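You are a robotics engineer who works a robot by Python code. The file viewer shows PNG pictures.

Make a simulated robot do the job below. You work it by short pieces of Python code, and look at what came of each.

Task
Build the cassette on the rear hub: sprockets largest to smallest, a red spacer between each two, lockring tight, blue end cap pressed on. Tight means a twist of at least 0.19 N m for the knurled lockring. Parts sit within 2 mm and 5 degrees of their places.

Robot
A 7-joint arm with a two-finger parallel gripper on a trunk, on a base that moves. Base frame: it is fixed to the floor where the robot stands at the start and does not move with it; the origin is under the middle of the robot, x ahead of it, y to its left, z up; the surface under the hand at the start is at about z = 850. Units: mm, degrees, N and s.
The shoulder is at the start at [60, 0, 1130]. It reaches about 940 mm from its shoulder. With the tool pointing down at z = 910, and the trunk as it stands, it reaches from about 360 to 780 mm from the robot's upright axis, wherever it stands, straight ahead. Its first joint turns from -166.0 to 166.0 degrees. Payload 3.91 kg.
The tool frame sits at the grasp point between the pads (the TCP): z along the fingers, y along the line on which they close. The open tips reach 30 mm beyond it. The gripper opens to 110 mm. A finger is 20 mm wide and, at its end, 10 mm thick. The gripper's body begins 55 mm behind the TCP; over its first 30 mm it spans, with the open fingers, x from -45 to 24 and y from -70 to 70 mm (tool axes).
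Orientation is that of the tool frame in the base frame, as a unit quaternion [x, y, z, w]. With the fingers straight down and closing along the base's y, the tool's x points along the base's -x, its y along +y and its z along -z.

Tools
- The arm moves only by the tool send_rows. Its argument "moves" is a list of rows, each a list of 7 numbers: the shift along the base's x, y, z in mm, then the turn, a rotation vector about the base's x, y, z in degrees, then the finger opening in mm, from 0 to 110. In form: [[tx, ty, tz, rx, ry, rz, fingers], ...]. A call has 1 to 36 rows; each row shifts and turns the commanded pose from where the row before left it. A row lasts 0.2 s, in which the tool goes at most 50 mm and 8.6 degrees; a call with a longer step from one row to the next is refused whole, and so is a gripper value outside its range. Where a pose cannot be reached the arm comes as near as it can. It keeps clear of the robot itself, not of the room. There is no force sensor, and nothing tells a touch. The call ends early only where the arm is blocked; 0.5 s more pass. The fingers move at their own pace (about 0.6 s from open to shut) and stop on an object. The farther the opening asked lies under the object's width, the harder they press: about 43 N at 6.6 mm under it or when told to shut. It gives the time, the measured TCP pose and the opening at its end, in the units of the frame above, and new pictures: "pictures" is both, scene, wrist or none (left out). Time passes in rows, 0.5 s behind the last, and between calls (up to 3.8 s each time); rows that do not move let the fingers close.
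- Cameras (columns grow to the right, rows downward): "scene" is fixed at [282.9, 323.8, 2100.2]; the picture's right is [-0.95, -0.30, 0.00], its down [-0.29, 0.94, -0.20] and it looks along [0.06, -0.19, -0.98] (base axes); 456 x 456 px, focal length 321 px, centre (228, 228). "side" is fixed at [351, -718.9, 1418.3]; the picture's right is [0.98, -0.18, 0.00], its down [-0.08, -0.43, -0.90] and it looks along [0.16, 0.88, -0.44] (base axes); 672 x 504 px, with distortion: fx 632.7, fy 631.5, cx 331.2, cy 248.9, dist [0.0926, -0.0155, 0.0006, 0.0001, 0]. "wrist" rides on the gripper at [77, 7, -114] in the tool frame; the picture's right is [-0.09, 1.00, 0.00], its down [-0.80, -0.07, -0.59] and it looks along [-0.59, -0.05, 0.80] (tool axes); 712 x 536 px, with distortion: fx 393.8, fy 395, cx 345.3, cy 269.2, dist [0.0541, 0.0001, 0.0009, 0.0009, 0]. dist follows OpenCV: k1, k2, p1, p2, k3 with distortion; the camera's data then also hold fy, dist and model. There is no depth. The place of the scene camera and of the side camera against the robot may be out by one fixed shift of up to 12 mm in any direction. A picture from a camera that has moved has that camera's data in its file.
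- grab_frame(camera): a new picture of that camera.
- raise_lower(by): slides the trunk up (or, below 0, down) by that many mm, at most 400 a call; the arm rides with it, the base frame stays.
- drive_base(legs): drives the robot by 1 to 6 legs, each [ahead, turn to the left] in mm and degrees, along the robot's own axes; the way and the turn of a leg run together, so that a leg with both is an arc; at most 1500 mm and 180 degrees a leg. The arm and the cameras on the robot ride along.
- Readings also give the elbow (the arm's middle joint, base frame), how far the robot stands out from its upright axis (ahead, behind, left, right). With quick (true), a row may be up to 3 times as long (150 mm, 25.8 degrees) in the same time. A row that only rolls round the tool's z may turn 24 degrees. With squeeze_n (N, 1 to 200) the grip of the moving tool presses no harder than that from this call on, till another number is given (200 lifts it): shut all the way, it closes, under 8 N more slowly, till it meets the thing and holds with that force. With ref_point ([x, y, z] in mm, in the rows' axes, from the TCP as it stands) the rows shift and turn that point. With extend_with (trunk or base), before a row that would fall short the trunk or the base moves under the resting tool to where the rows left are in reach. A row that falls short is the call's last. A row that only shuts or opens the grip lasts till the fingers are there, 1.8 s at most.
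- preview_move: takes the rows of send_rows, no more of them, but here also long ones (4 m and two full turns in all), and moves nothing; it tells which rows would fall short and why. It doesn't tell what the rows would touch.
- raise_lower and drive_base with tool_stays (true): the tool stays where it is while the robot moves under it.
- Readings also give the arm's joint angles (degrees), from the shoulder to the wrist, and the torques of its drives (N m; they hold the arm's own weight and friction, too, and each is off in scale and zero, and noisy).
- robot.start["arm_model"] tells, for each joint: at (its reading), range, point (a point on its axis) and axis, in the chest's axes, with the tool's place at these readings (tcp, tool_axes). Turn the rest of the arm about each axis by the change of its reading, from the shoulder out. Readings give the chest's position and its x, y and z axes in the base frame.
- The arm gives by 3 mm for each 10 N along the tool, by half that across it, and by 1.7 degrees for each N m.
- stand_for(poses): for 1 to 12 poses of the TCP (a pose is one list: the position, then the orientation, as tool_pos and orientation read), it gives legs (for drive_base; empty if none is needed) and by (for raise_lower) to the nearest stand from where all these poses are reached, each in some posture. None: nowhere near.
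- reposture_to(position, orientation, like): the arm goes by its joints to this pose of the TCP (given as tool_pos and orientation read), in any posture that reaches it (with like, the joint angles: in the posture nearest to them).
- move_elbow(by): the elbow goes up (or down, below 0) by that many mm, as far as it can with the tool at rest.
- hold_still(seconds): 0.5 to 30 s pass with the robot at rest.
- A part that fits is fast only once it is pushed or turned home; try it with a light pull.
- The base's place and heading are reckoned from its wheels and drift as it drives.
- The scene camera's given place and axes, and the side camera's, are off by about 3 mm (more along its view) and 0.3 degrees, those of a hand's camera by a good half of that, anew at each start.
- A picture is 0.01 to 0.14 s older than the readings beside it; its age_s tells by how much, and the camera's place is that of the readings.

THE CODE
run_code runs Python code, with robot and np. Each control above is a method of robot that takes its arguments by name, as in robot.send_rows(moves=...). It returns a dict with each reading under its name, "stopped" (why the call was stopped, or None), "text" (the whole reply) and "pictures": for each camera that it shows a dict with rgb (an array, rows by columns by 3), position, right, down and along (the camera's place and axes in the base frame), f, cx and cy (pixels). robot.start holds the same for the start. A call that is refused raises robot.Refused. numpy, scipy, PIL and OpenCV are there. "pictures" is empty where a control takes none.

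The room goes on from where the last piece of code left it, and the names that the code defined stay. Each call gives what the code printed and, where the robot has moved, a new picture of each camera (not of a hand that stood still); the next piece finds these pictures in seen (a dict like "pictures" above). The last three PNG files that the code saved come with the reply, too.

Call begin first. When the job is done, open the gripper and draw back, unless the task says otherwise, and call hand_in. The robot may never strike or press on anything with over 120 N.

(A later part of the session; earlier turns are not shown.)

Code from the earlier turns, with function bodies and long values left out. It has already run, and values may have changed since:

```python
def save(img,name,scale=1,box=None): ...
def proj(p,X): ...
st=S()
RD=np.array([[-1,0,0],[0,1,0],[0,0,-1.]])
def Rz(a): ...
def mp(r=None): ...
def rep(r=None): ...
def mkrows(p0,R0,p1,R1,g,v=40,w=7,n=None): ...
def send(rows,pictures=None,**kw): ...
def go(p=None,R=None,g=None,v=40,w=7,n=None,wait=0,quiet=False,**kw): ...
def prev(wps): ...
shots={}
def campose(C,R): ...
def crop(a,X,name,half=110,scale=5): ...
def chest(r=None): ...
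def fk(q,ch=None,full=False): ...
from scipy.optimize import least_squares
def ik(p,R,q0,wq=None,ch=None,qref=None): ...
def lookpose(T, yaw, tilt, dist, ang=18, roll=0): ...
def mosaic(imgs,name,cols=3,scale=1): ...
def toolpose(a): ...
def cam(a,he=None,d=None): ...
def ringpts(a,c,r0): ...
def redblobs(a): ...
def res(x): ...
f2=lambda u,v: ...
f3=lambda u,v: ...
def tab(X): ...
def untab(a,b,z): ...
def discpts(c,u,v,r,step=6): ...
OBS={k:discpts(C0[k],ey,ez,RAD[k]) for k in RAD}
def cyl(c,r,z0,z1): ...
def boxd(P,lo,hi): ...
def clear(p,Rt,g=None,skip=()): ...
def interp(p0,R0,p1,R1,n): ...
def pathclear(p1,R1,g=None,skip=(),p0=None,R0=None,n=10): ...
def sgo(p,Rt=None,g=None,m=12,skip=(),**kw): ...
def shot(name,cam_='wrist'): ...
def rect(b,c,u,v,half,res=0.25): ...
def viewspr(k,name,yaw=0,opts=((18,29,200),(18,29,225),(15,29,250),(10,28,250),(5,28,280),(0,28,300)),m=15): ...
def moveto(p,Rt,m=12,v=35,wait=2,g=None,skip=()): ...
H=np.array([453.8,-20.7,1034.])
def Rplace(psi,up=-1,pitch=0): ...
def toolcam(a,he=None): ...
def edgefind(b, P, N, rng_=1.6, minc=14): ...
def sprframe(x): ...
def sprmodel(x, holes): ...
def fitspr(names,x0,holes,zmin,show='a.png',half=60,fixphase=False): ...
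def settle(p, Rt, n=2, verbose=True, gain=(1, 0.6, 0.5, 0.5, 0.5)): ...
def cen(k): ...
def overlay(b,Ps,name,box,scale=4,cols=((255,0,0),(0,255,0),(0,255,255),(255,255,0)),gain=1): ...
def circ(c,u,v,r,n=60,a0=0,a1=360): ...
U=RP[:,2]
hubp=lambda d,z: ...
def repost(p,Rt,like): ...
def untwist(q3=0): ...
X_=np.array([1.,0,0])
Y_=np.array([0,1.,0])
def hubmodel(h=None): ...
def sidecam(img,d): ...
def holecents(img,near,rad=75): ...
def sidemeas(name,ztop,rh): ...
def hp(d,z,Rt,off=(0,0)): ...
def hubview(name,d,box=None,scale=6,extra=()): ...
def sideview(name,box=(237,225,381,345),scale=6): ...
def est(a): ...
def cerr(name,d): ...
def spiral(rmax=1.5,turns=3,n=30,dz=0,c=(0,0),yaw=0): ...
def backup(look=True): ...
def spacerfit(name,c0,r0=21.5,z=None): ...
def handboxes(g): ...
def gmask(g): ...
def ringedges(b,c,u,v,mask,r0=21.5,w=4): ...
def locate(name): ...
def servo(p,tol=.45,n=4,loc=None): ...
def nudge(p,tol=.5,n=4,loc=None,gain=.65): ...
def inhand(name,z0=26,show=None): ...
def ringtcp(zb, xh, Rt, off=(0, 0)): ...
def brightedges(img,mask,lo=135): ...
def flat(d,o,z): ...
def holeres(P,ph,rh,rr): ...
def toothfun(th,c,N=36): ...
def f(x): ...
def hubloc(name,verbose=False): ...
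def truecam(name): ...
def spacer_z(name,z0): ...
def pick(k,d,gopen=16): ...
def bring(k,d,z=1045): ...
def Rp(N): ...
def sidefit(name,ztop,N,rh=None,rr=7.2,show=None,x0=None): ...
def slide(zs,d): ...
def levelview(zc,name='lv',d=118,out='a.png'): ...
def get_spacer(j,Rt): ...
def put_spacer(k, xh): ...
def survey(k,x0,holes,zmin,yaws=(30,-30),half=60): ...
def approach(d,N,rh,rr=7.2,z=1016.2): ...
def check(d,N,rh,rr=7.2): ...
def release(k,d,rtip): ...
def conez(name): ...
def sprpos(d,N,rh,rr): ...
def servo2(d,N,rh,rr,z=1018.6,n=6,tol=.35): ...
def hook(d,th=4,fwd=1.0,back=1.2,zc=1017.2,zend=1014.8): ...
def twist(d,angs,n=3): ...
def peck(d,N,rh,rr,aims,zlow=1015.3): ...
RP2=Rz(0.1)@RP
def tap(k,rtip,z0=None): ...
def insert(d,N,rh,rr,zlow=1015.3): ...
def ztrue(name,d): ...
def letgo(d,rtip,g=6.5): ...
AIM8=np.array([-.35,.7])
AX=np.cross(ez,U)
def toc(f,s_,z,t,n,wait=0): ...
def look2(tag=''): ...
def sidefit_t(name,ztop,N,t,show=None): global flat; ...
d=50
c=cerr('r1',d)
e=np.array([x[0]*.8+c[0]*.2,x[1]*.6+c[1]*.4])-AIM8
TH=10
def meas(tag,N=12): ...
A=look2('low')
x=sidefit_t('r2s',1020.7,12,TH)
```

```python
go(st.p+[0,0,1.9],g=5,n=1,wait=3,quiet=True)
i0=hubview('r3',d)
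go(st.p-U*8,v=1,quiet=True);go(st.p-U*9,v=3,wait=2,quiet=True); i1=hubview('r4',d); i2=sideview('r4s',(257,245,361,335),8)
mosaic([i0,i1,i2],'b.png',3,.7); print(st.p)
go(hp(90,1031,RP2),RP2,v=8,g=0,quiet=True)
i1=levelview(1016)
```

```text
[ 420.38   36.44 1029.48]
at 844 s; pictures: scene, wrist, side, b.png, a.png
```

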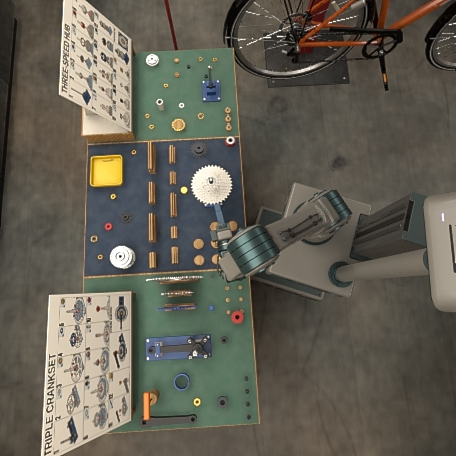

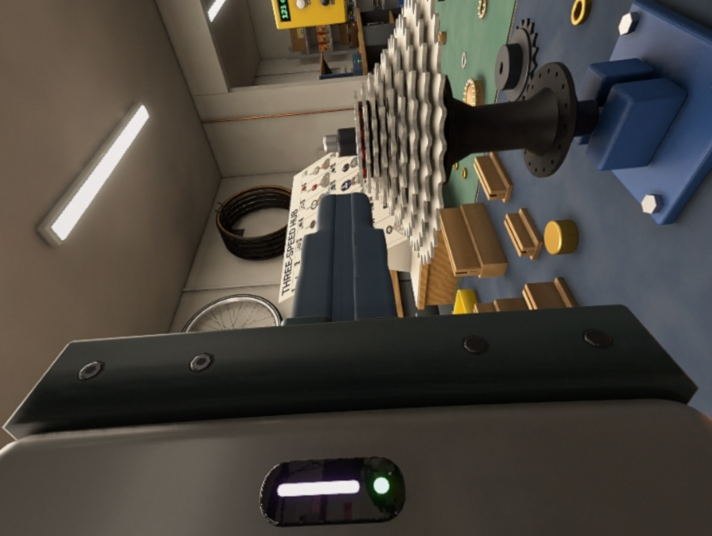

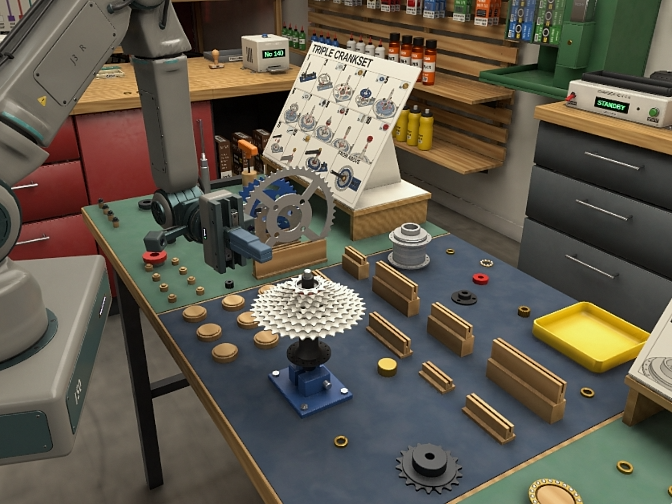

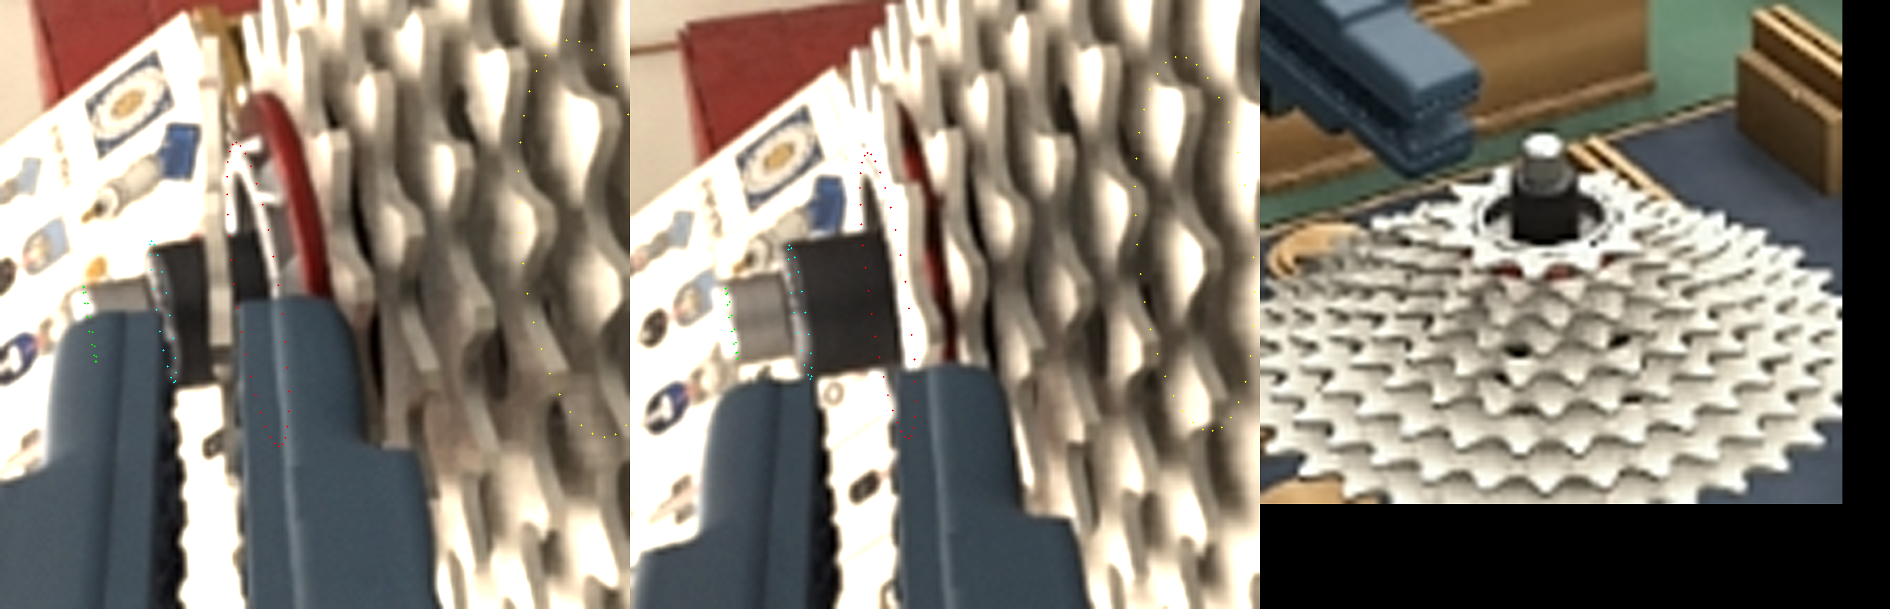

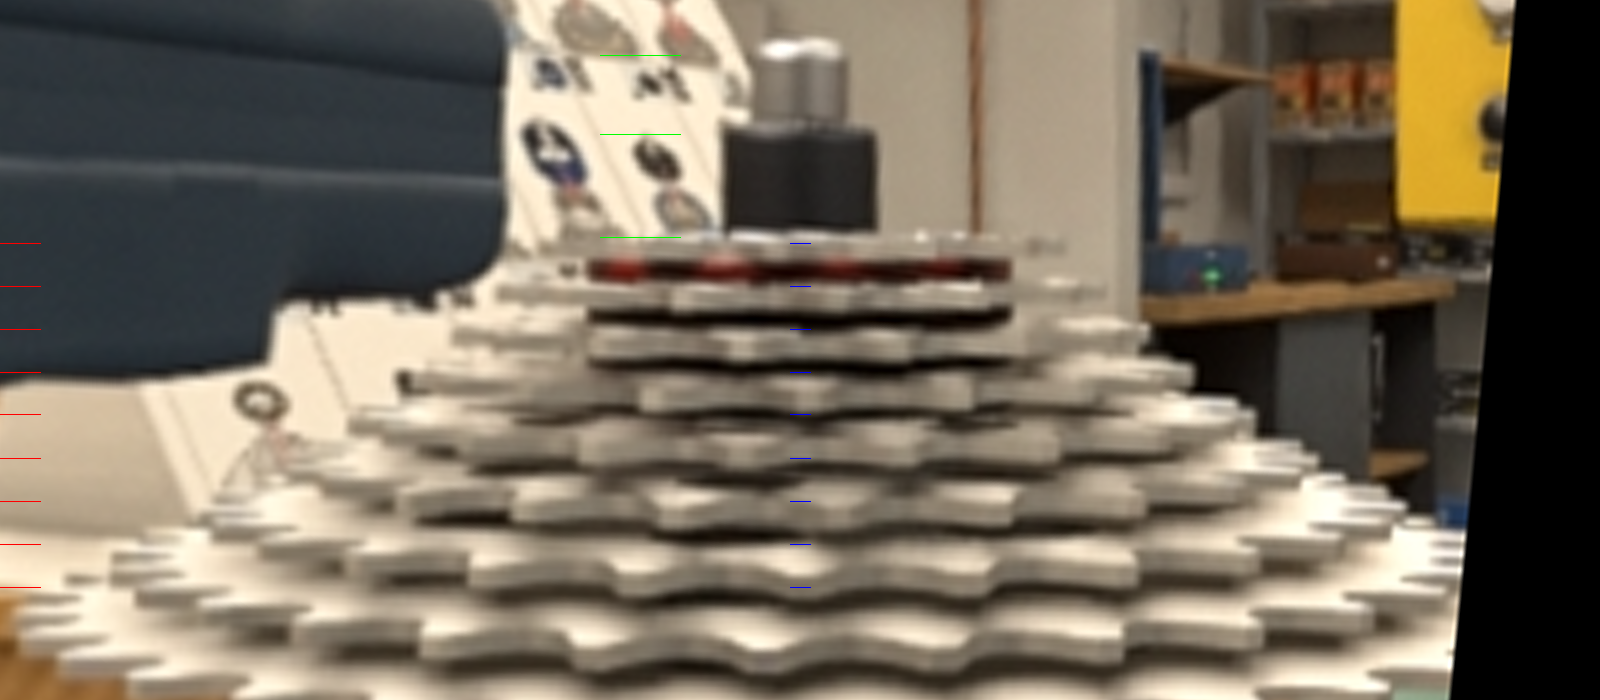

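```python
OBS['s9']=discpts(np.r_[H[:2],1016.7],X_,Y_,27)
backup()
print([k for k in shots.keys()])
save(shots['g1']['rgb'],'a.png',2)
print(shots['g1']['tp'],tab([190,691,865]),tab([324,398,865]))
for k,P in OBS.items(): print(k,P.min(0),P.max(0))
```

```text
t 848.7 pos [ 400.9   99.9 1110. ] err [ 0.9 -0.1  0. ] rerr [ 0.05  0.25 -0.04] g 0.0 q [-21.7, 3.3, -5.5, 125.8, 0.4, 51.1, -15.1] stop None
['s1', 's2', 'h1', 'h2', 'l1', 'l2', 'c1', 'c2', 'g1', 'k0', 'k1', 'k2', 'k3', 'k4', 'k5', 'k6', 'k7', 'k8', 'k9', 'k10', 'k11', 'k12', 'k13', 'x', 'A5_0', 'B4_0', 'B3_0', 'A4_0', 'A3_0', 'B2_0', 'A2_0', 'A1_0', 'B1_0', 'H0', 'H1', 'H2', 'H3', 'H4', 'H5', 'H6', 'F110', 'F60', 'F20', 'F0', 'B1_1', 'B1_2', '_', 'B1_e', 'B1_g0', 'B1_g1', 'B1_g2', 'p0', 'p1', 'p1s', 'p2', 'p2s', 'p3', 'p3s', 'p4', 'p4s', 'p5', 'p5s', 'p6', 'p6s', 'p7', 'p7s', 'q0', 'q0s', 'q1', 'q2', 'q3', 'q4', 'q5', 'q5s', 'B3_1', 'B3_2', 'B3_g0', 'B3_g1', 'B3_g2', 'r1', 'r1s', 'r2', 'r2s', 'r3', 'r4', 'r4s', 'r5', 'lv', 'sp', 'A3_1', 'A3_2', 'A3_g0', 'A3_g1', 'A3_g2', 'B2_1', 'B2_2', 'B2_g0', 'B2_g1', 'B2_g2', 'A1_1', 'A1_2', 'A1_g0', 'A1_g1', 'A1_g2', 'A5_1', 'A5_2', 'A5_g0', 'A5_g1', 'A5_g2', 'B4_1', 'B4_2', 'B4_g0', 'B4_g1', 'B4_g2', 'A2_1', 'A2_2', 'A2_g0', 'A2_g1', 'A2_g2', 'gs', 't0', 't1', 't2', 'A4_1', 'A4_2', 'A4_g0', 'A4_g1', 'A4_g2']
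[ 171.7  621.3 1052. ] [  8.24 758.97 865.  ] [ 28.56 437.43 865.  ]
hub [419.72 -54.71 850.  ] [ 487.7    13.27 1033.  ]
cr1 [377.62 305.21 849.45] [ 564.38  376.75 1049.44]
cr3 [364.11 396.41 855.  ] [ 513.51  453.64 1015.  ]
spindle [306.02 523.05 850.  ] [ 329.99  547.   1040.  ]
t3 [ 602.2  -474.36  850.  ] [ 622.15 -454.4  1030.  ]
s1 [377.8 -96.7 981.3] [529.8   55.29 981.3 ]
s2 [385.8 -88.7 985.6] [521.79  47.29 985.6 ]
s3 [393.8 -80.7 989.9] [513.79  39.29 989.9 ]
s4 [401.8 -72.7 994.2] [505.78  31.29 994.2 ]
s5 [407.81 -66.68 998.5 ] [499.79  25.3  998.5 ]
s6 [ 413.82  -60.7  1002.8 ] [ 493.8    19.29 1002.8 ]
shell [654.33 274.31 850.  ] [744.31 364.29 935.  ]
s7 [ 418.83  -55.69 1008.  ] [ 488.8    14.29 1008.  ]
s8 [ 422.83  -51.69 1012.4 ] [ 484.8    10.29 1012.4 ]
s9 [ 426.84  -47.69 1016.7 ] [ 480.8     6.29 1016.7 ]
at 849 s; pictures: scene, wrist, side, a.png
```

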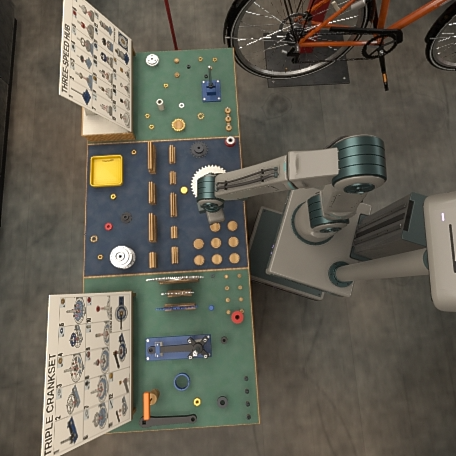

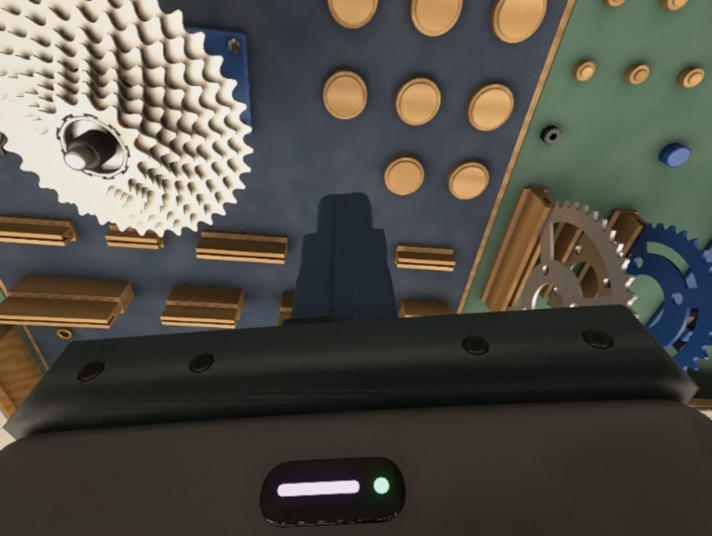

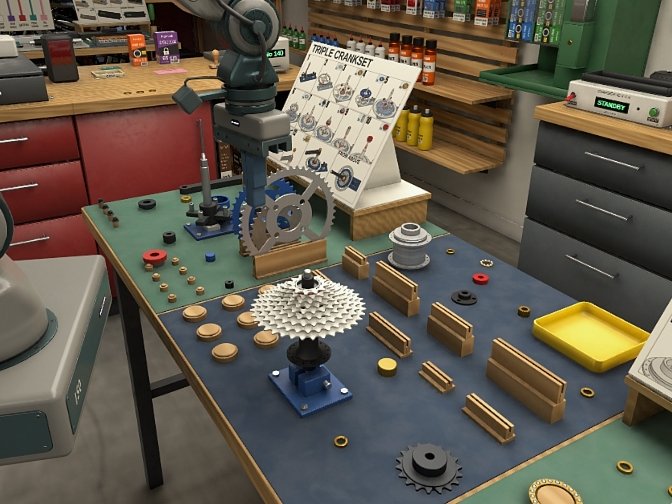

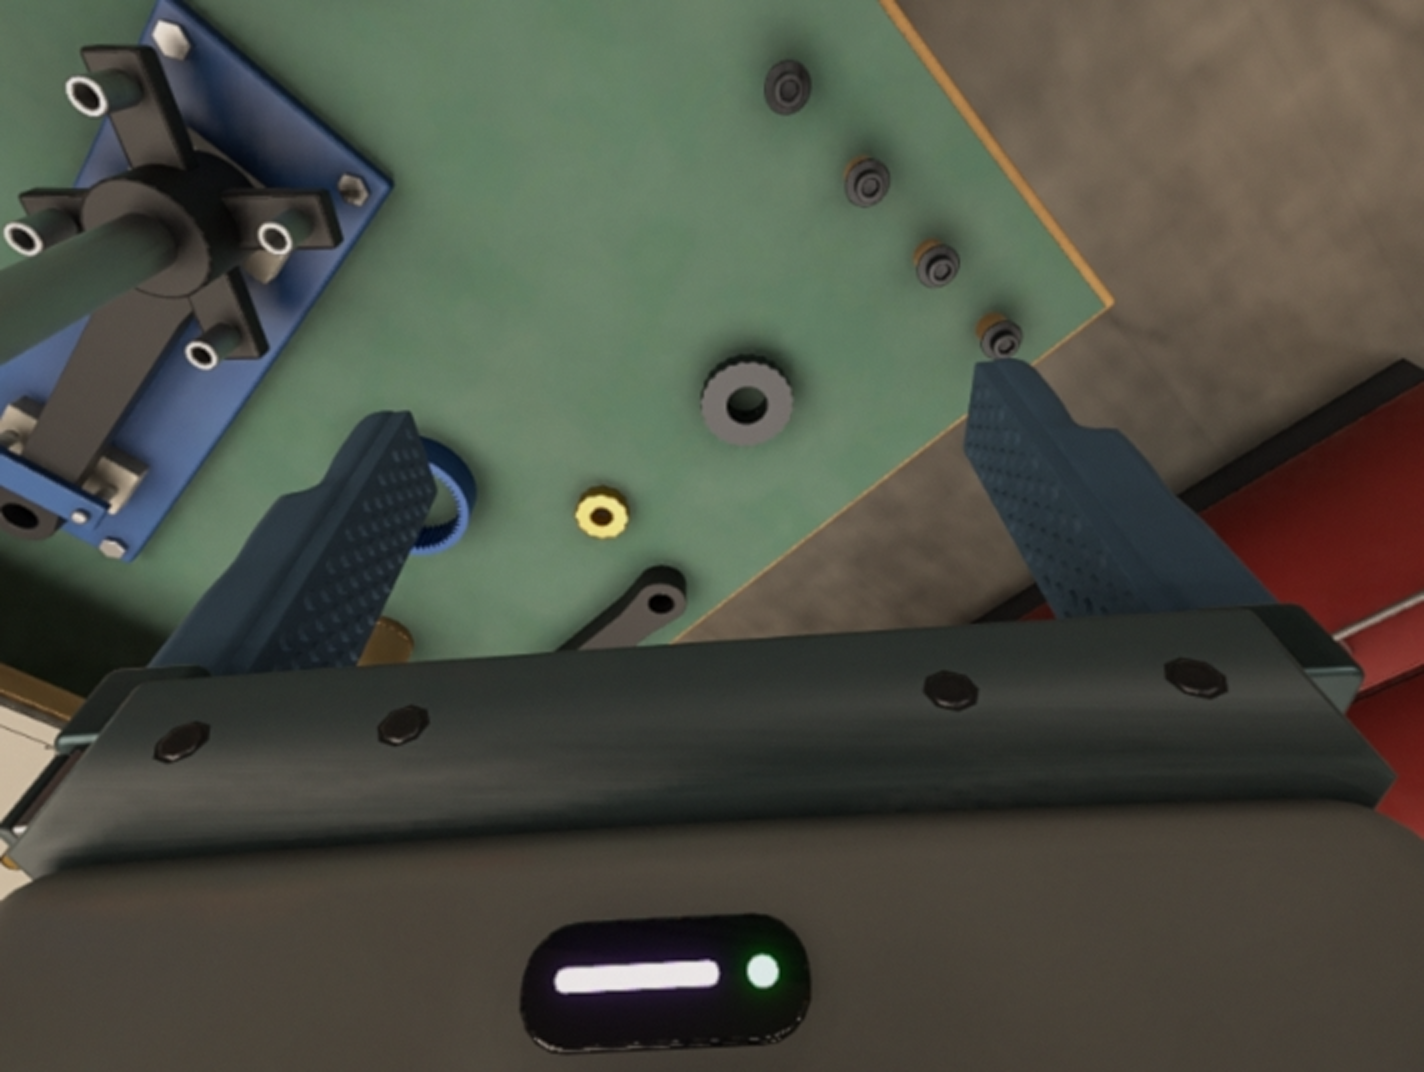

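```python
mosaic([shots[n]['rgb'] for n in ('s1','s2','h1','h2')],'a.png',2,1.3)
mosaic([shots[n]['rgb'] for n in ('l1','l2','c1','c2')],'b.png',2,1.3)
```

```text
at 849 s; pictures: a.png, b.png
```

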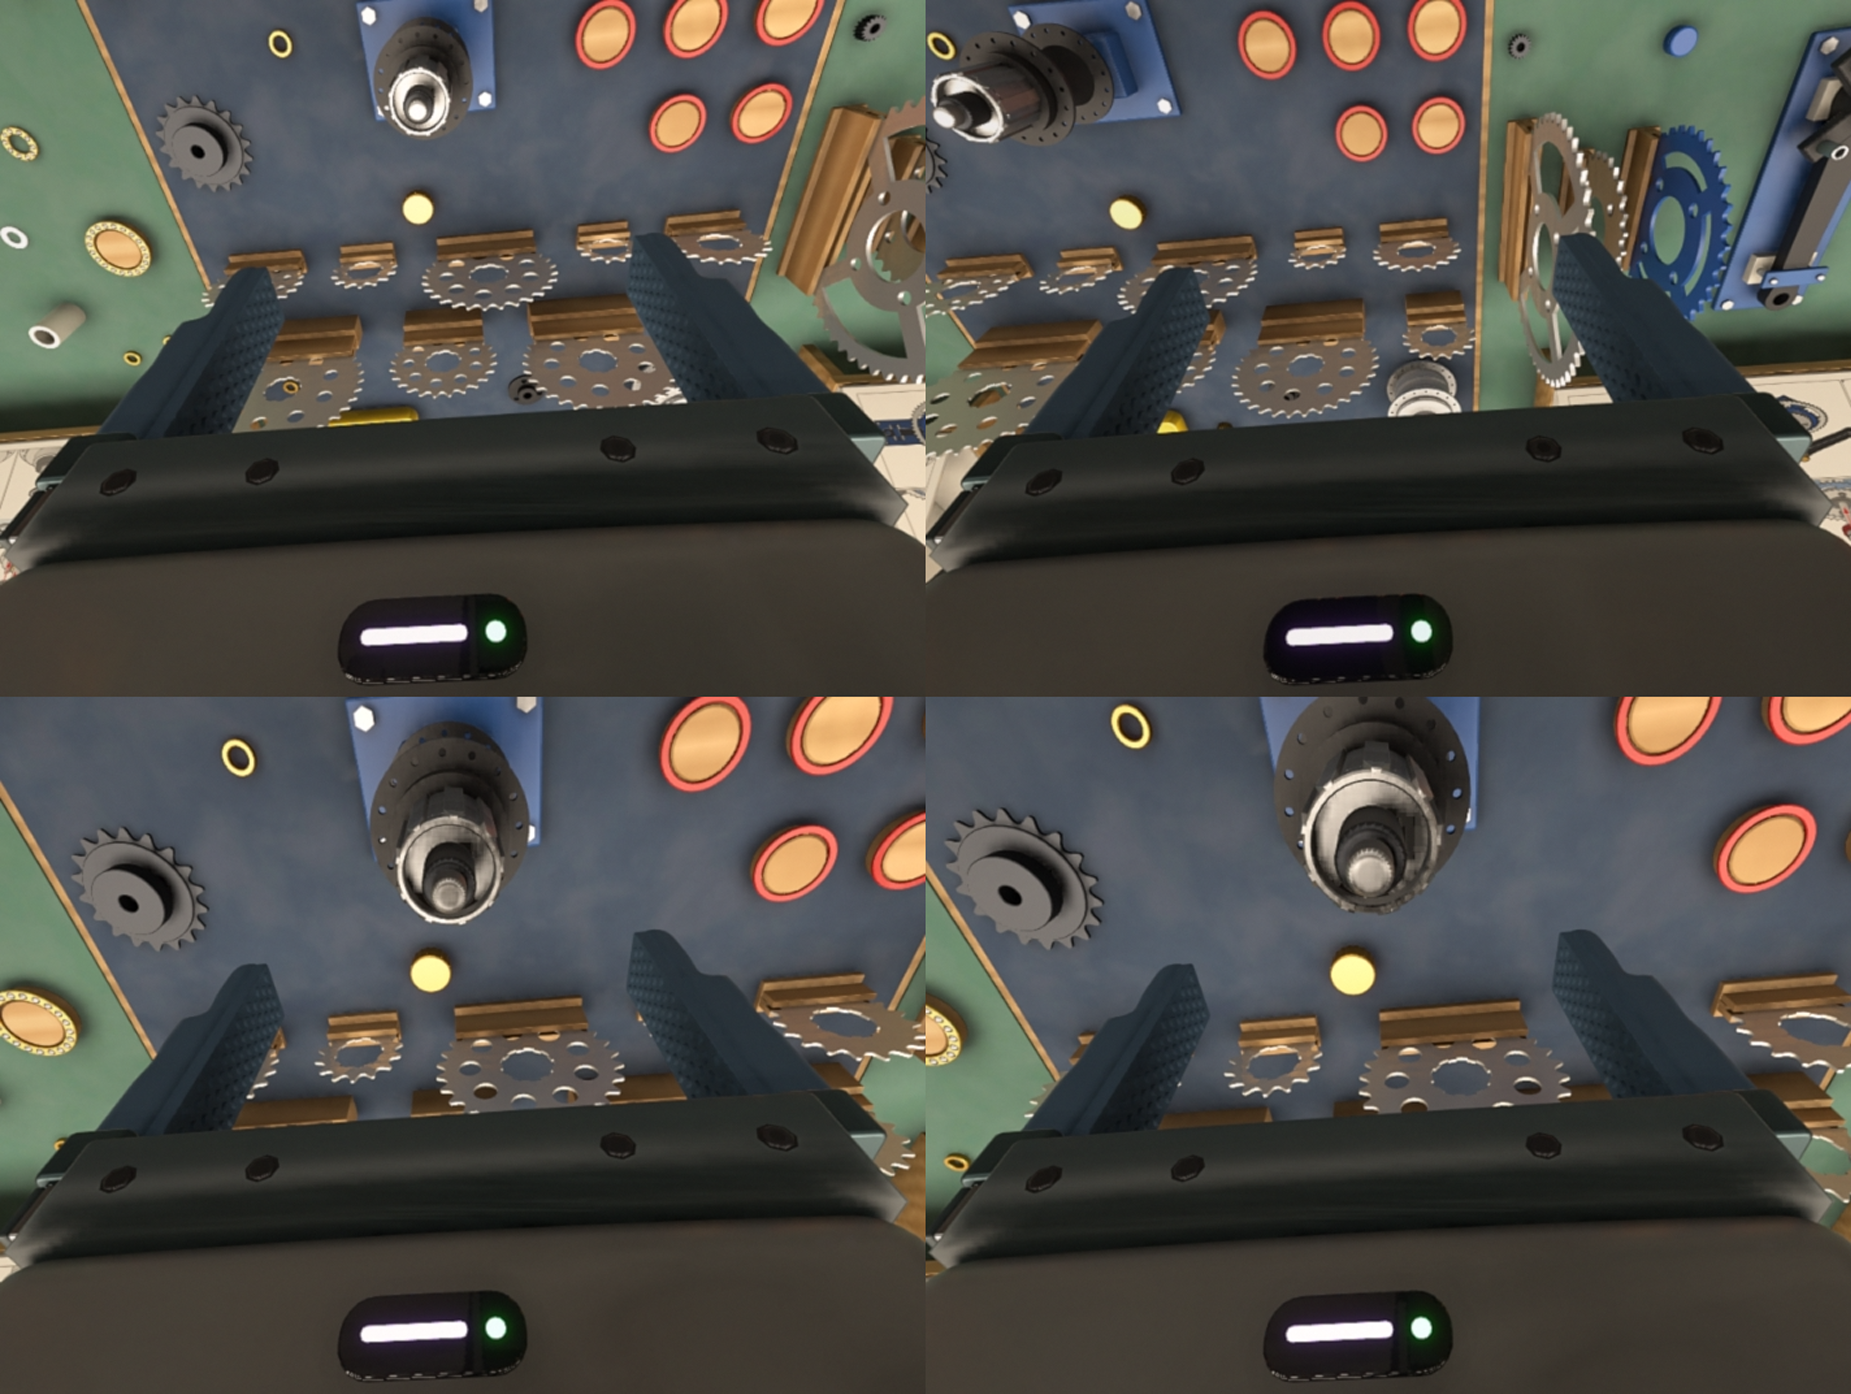

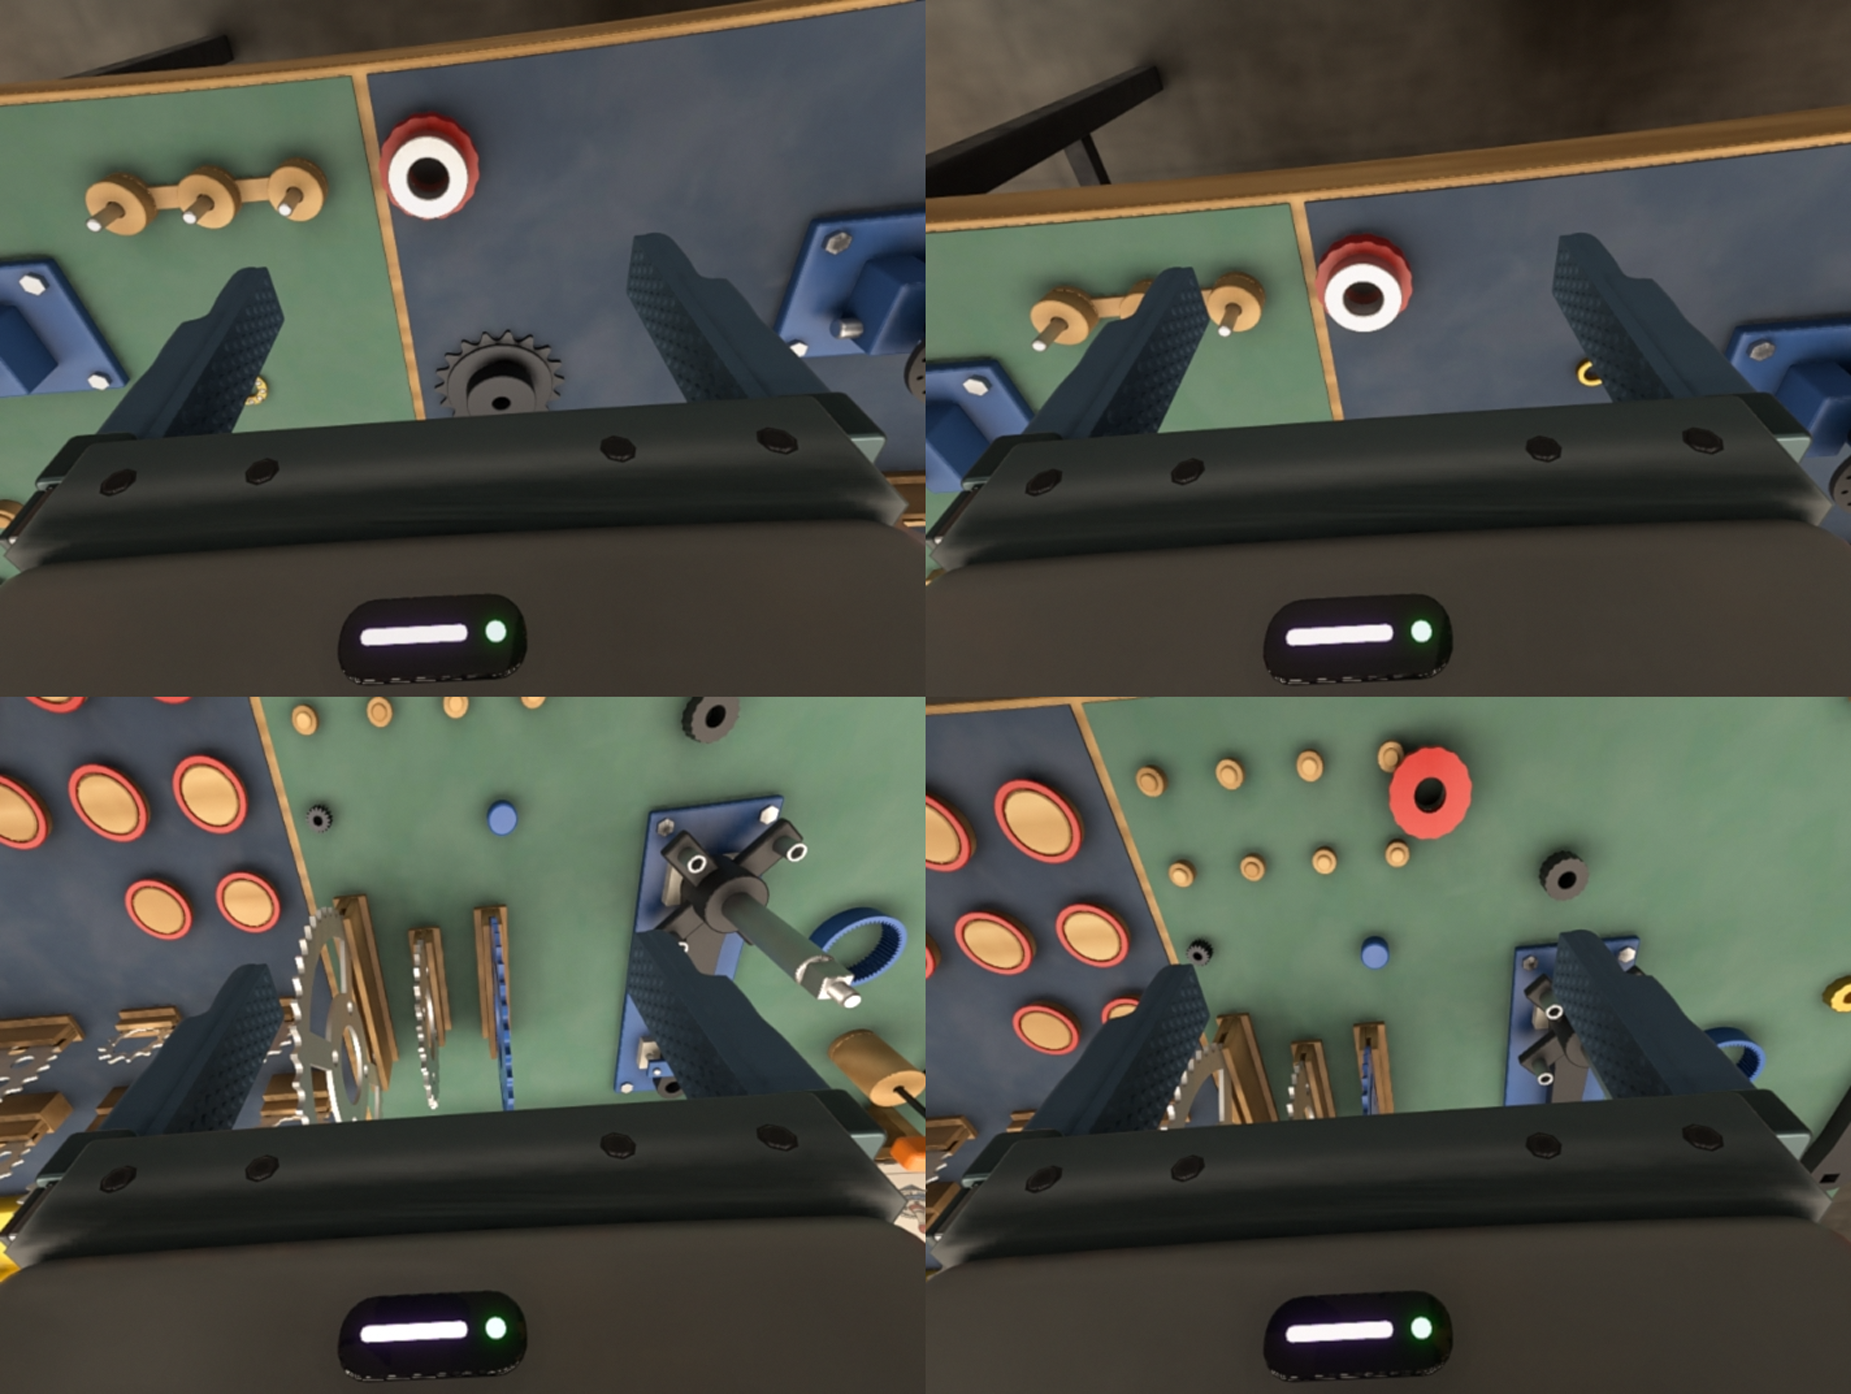

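```python
L0=np.array([190,691,862.]); RL=Rz(75)@RD
print(prev([(np.array([280,380,1130.]),Rz(53)@RD),(np.array([185,660,1100.]),RL),(np.r_[L0[:2],940],RL),(np.r_[L0[:2],880],RL)]))
sgo([280,380,1130.],Rz(53)@RD,g=70,quiet=True); sgo([185,660,1100.],RL)
if abs(st.last['joint angles'][2])>10: untwist(0)
sgo(np.r_[L0[:2],960],RL,v=25,wait=2); a=shot('L0')
save(a['rgb'],'a.png',4,(250,90,450,260))
```

```text
every row is in reach
t 853.0 pos [ 182.5  657.2 1100.8] err [-2.5 -2.8  0.8] rerr [-0.18 -0.14  0.05] g 70.6 q [-71.0, 52.4, 20.4, 50.1, -16.4, 79.9, 11.8] stop None
Traceback (most recent call last):
  File "code28", line 8, in untwist
    q,e=ik(st.p,st.R,q0,wq=[0,0,.05,0,0,0,0]); repost(st.p,st.R,q)
        ~~^^^^^^^^^^^^^^^^^^^^^^^^^^^^^^^^^^^
  File "code12", line 7, in ik
    r=least_squares(f,np.clip(q0,QR[:,0]+.1,QR[:,1]-.1),bounds=(QR[:,0],QR[:,1]))
  File "code12", line 6, in f
    pp,RR=fk(q,ch); return np.r_[pp-p,5*Rot.from_matrix(RR@R.T).as_rotvec(degrees=True),wq*(q-qref)]
          ~~^^^^^^
  File "code11", line 11, in fk
    pts.append(Rr@AP[i]+t); axs.append(Rr@AX[i])
                                       ~~^~~~~~
ValueError: matmul: Input operand 1 does not have enough dimensions (has 0, gufunc core with signature (n?,k),(k,m?)->(n?,m?) requires 1)
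at 853 s; pictures: scene, wrist, side
```

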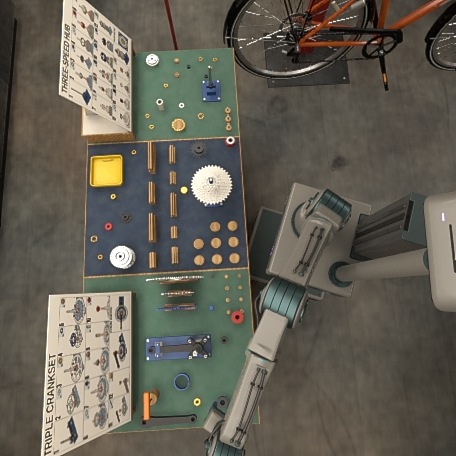

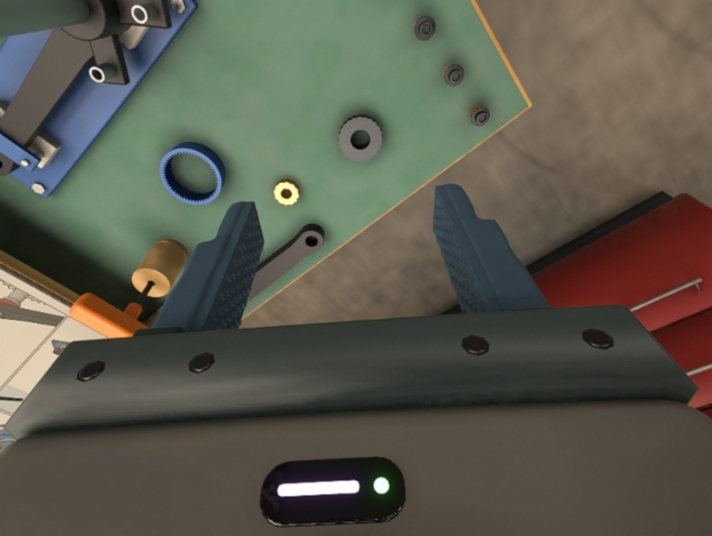

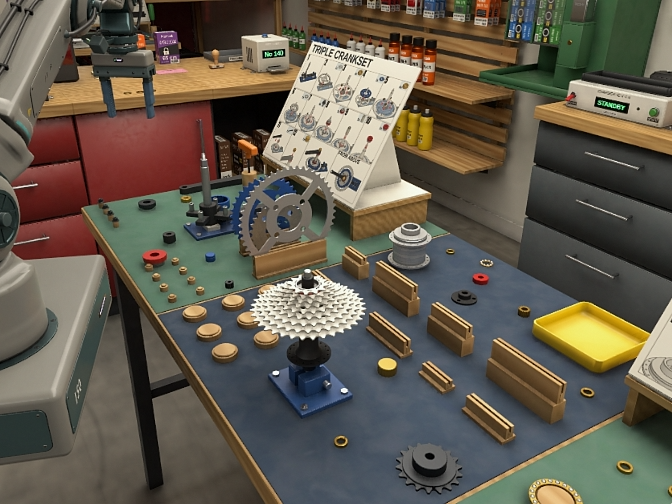

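```python
am=robot.start['arm_model']
AXH=AX.copy(); AX=np.array(am['axis'],float); AX/=np.linalg.norm(AX,axis=1)[:,None]
print(fk(np.array(st.last['joint angles']))[0], st.p)
if abs(st.last['joint angles'][2])>10: untwist(0)
sgo(np.r_[L0[:2],960],RL,v=25,wait=2); a=shot('L0')
save(a['rgb'],'a.png',4,(250,50,450,220))
```

```text
[ 183.04  657.   1100.55] [ 185.  660. 1100.]
t 854.1 pos [ 185.4  659.9 1099.1] err [ 0.4 -0.1 -0.9] rerr [-0.09 -0.07 -0.11] g 70.6 q [-78.3, 51.5, 2.5, 49.8, -2.1, 78.8, 5.3] stop None
t 856.0 pos [190.  691.5 959.9] err [ 0.   0.5 -0.1] rerr [-0.25 -0.05 -0.11] g 70.6 q [-78.4, 65.7, 2.8, 44.7, -2.8, 69.7, 5.6] stop None
at 856 s; pictures: scene, wrist, side, a.png
```

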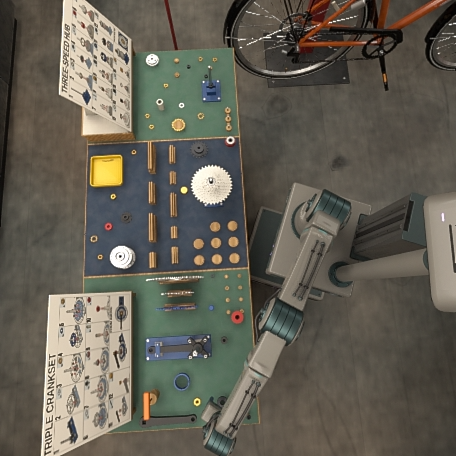

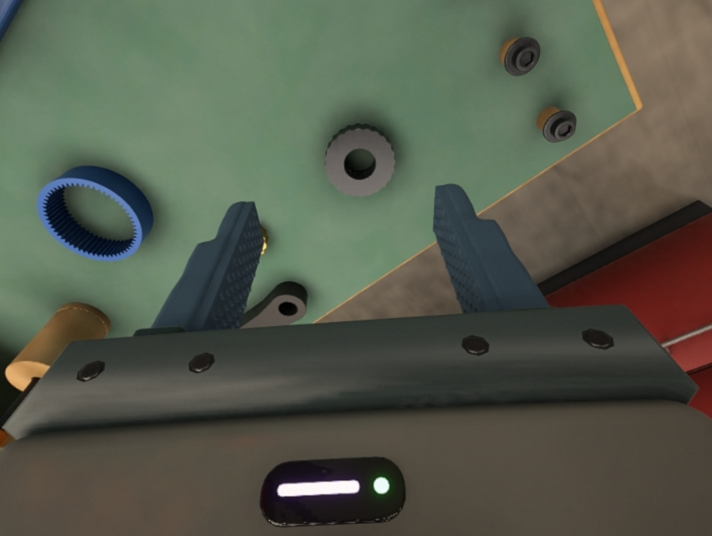

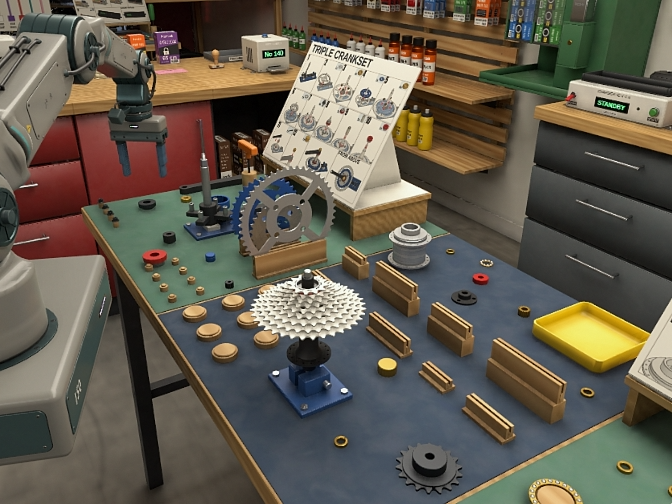

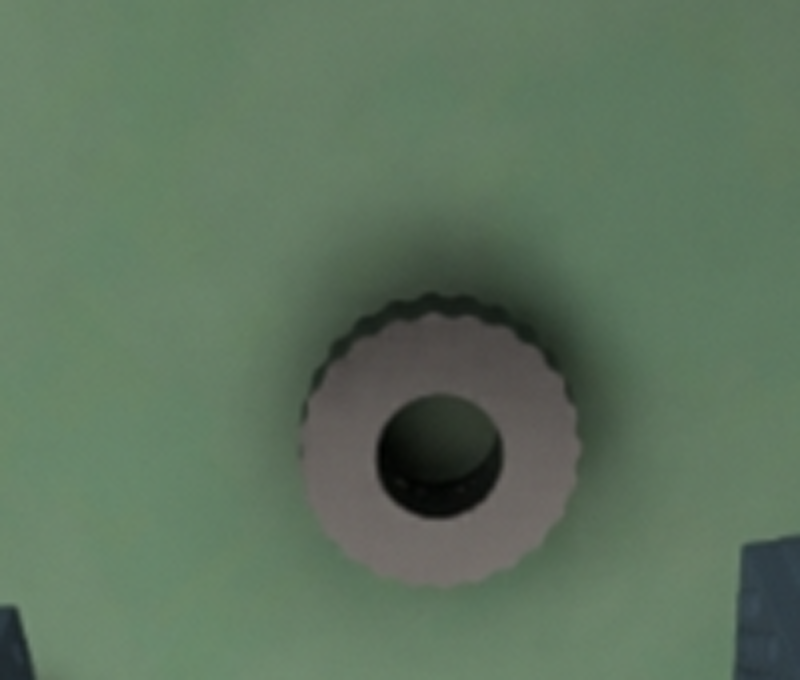

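```python
p,Rt=lookpose(L0+[2,0,0],75,38,215,29); print(p,clear(p,Rt),pathclear(p,Rt),prev([(p,Rt)]))
sgo(p,Rt,m=15,v=20,w=6,wait=2); a=shot('L1')
u=proj(cam(a),L0).astype(int); save((np.clip(a['rgb']/255.*1.6,0,1)**.75*255).astype(np.uint8),'a.png',8,(u[0]-70,u[1]-50,u[0]+70,u[1]+50))
```

```text
[181.41 624.43 903.58] (np.float64(23.8), 'table', 'f2') (np.float64(23.8), 'table', 'f2') every row is in reach
t 858.1 pos [182.9 626.3 902.9] err [ 1.49  1.87 -0.68] rerr [ 0.02 -0.27  0.04] g 70.6 q [-85.2, 48.7, -6.9, 103.0, -2.6, -9.3, 10.1] stop None
at 858 s; pictures: scene, wrist, side, a.png
```

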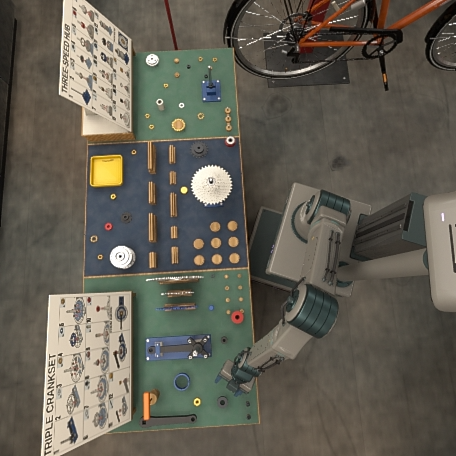

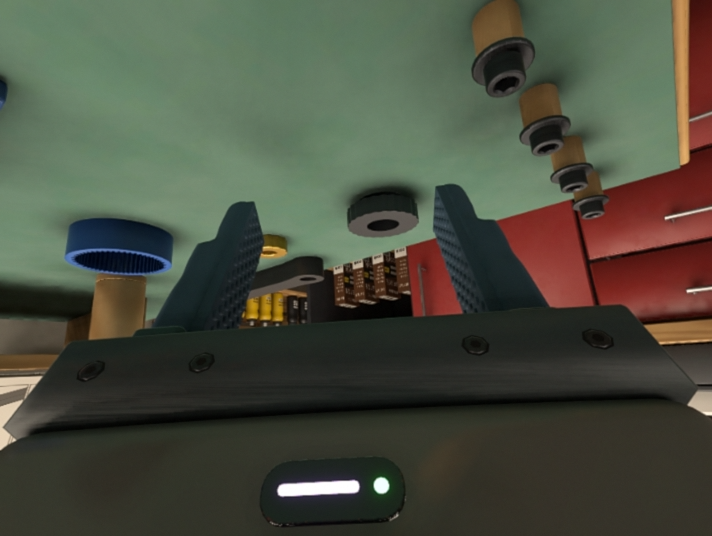

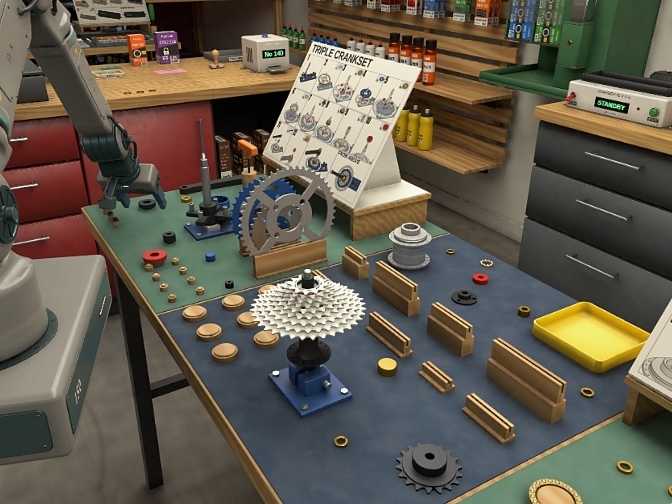

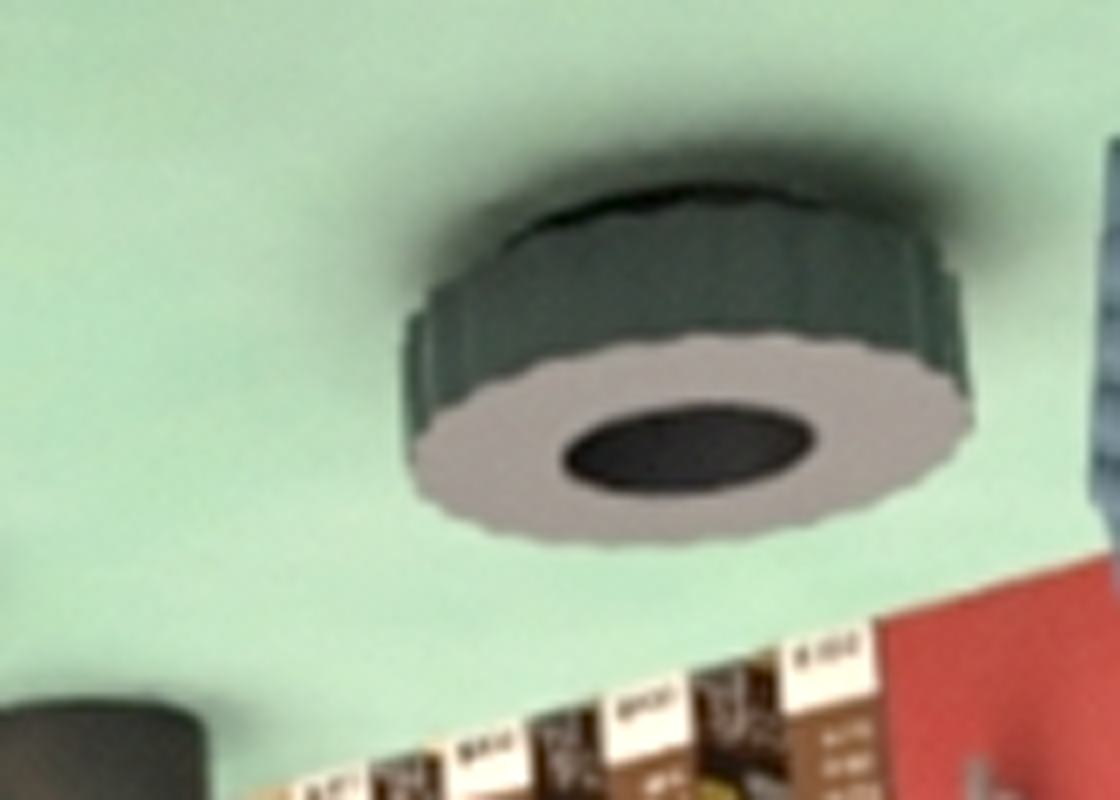

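```python
uv0=np.array([250+440.5/4-.5,50+456.5/4-.5]); uv1=np.array([u[0]-70+690.5/8-.5,u[1]-50+448.5/8-.5])
b0,b1=cam(shots['L0']),cam(shots['L1'])
so=least_squares(lambda x:np.r_[proj(b0,x)-uv0,proj(b1,x)-uv1],L0); LC=so.x; print(LC,so.fun)
ims=[]
for b,uv in ((b0,uv0),(b1,uv1)):
    uu=uv.astype(int)
    ims.append(overlay(b,[circ(LC,X_,Y_,9),circ(LC,X_,Y_,20),circ(LC-[0,0,10],X_,Y_,20),circ(LC-[0,0,13],X_,Y_,14.3)],None,(uu[0]-50,uu[1]-45,uu[0]+50,uu[1]+45),8,gain=1.7))
mosaic(ims,'a.png',2)
sgo(np.r_[LC[:2],930],RL,v=20,w=6,wait=2); shot('L2')
```

```text
[184.05 698.4  863.44] [ 0.74 -0.1  -0.74  0.08]
t 860.3 pos [183.7 698.9 931.2] err [-0.35  0.5   1.2 ] rerr [-0.07  0.09 -0.21] g 70.6 q [-79.1, 69.8, 2.1, 41.2, -2.1, 69.2, 5.7] stop None
at 860 s; pictures: scene, wrist, side, a.png
```

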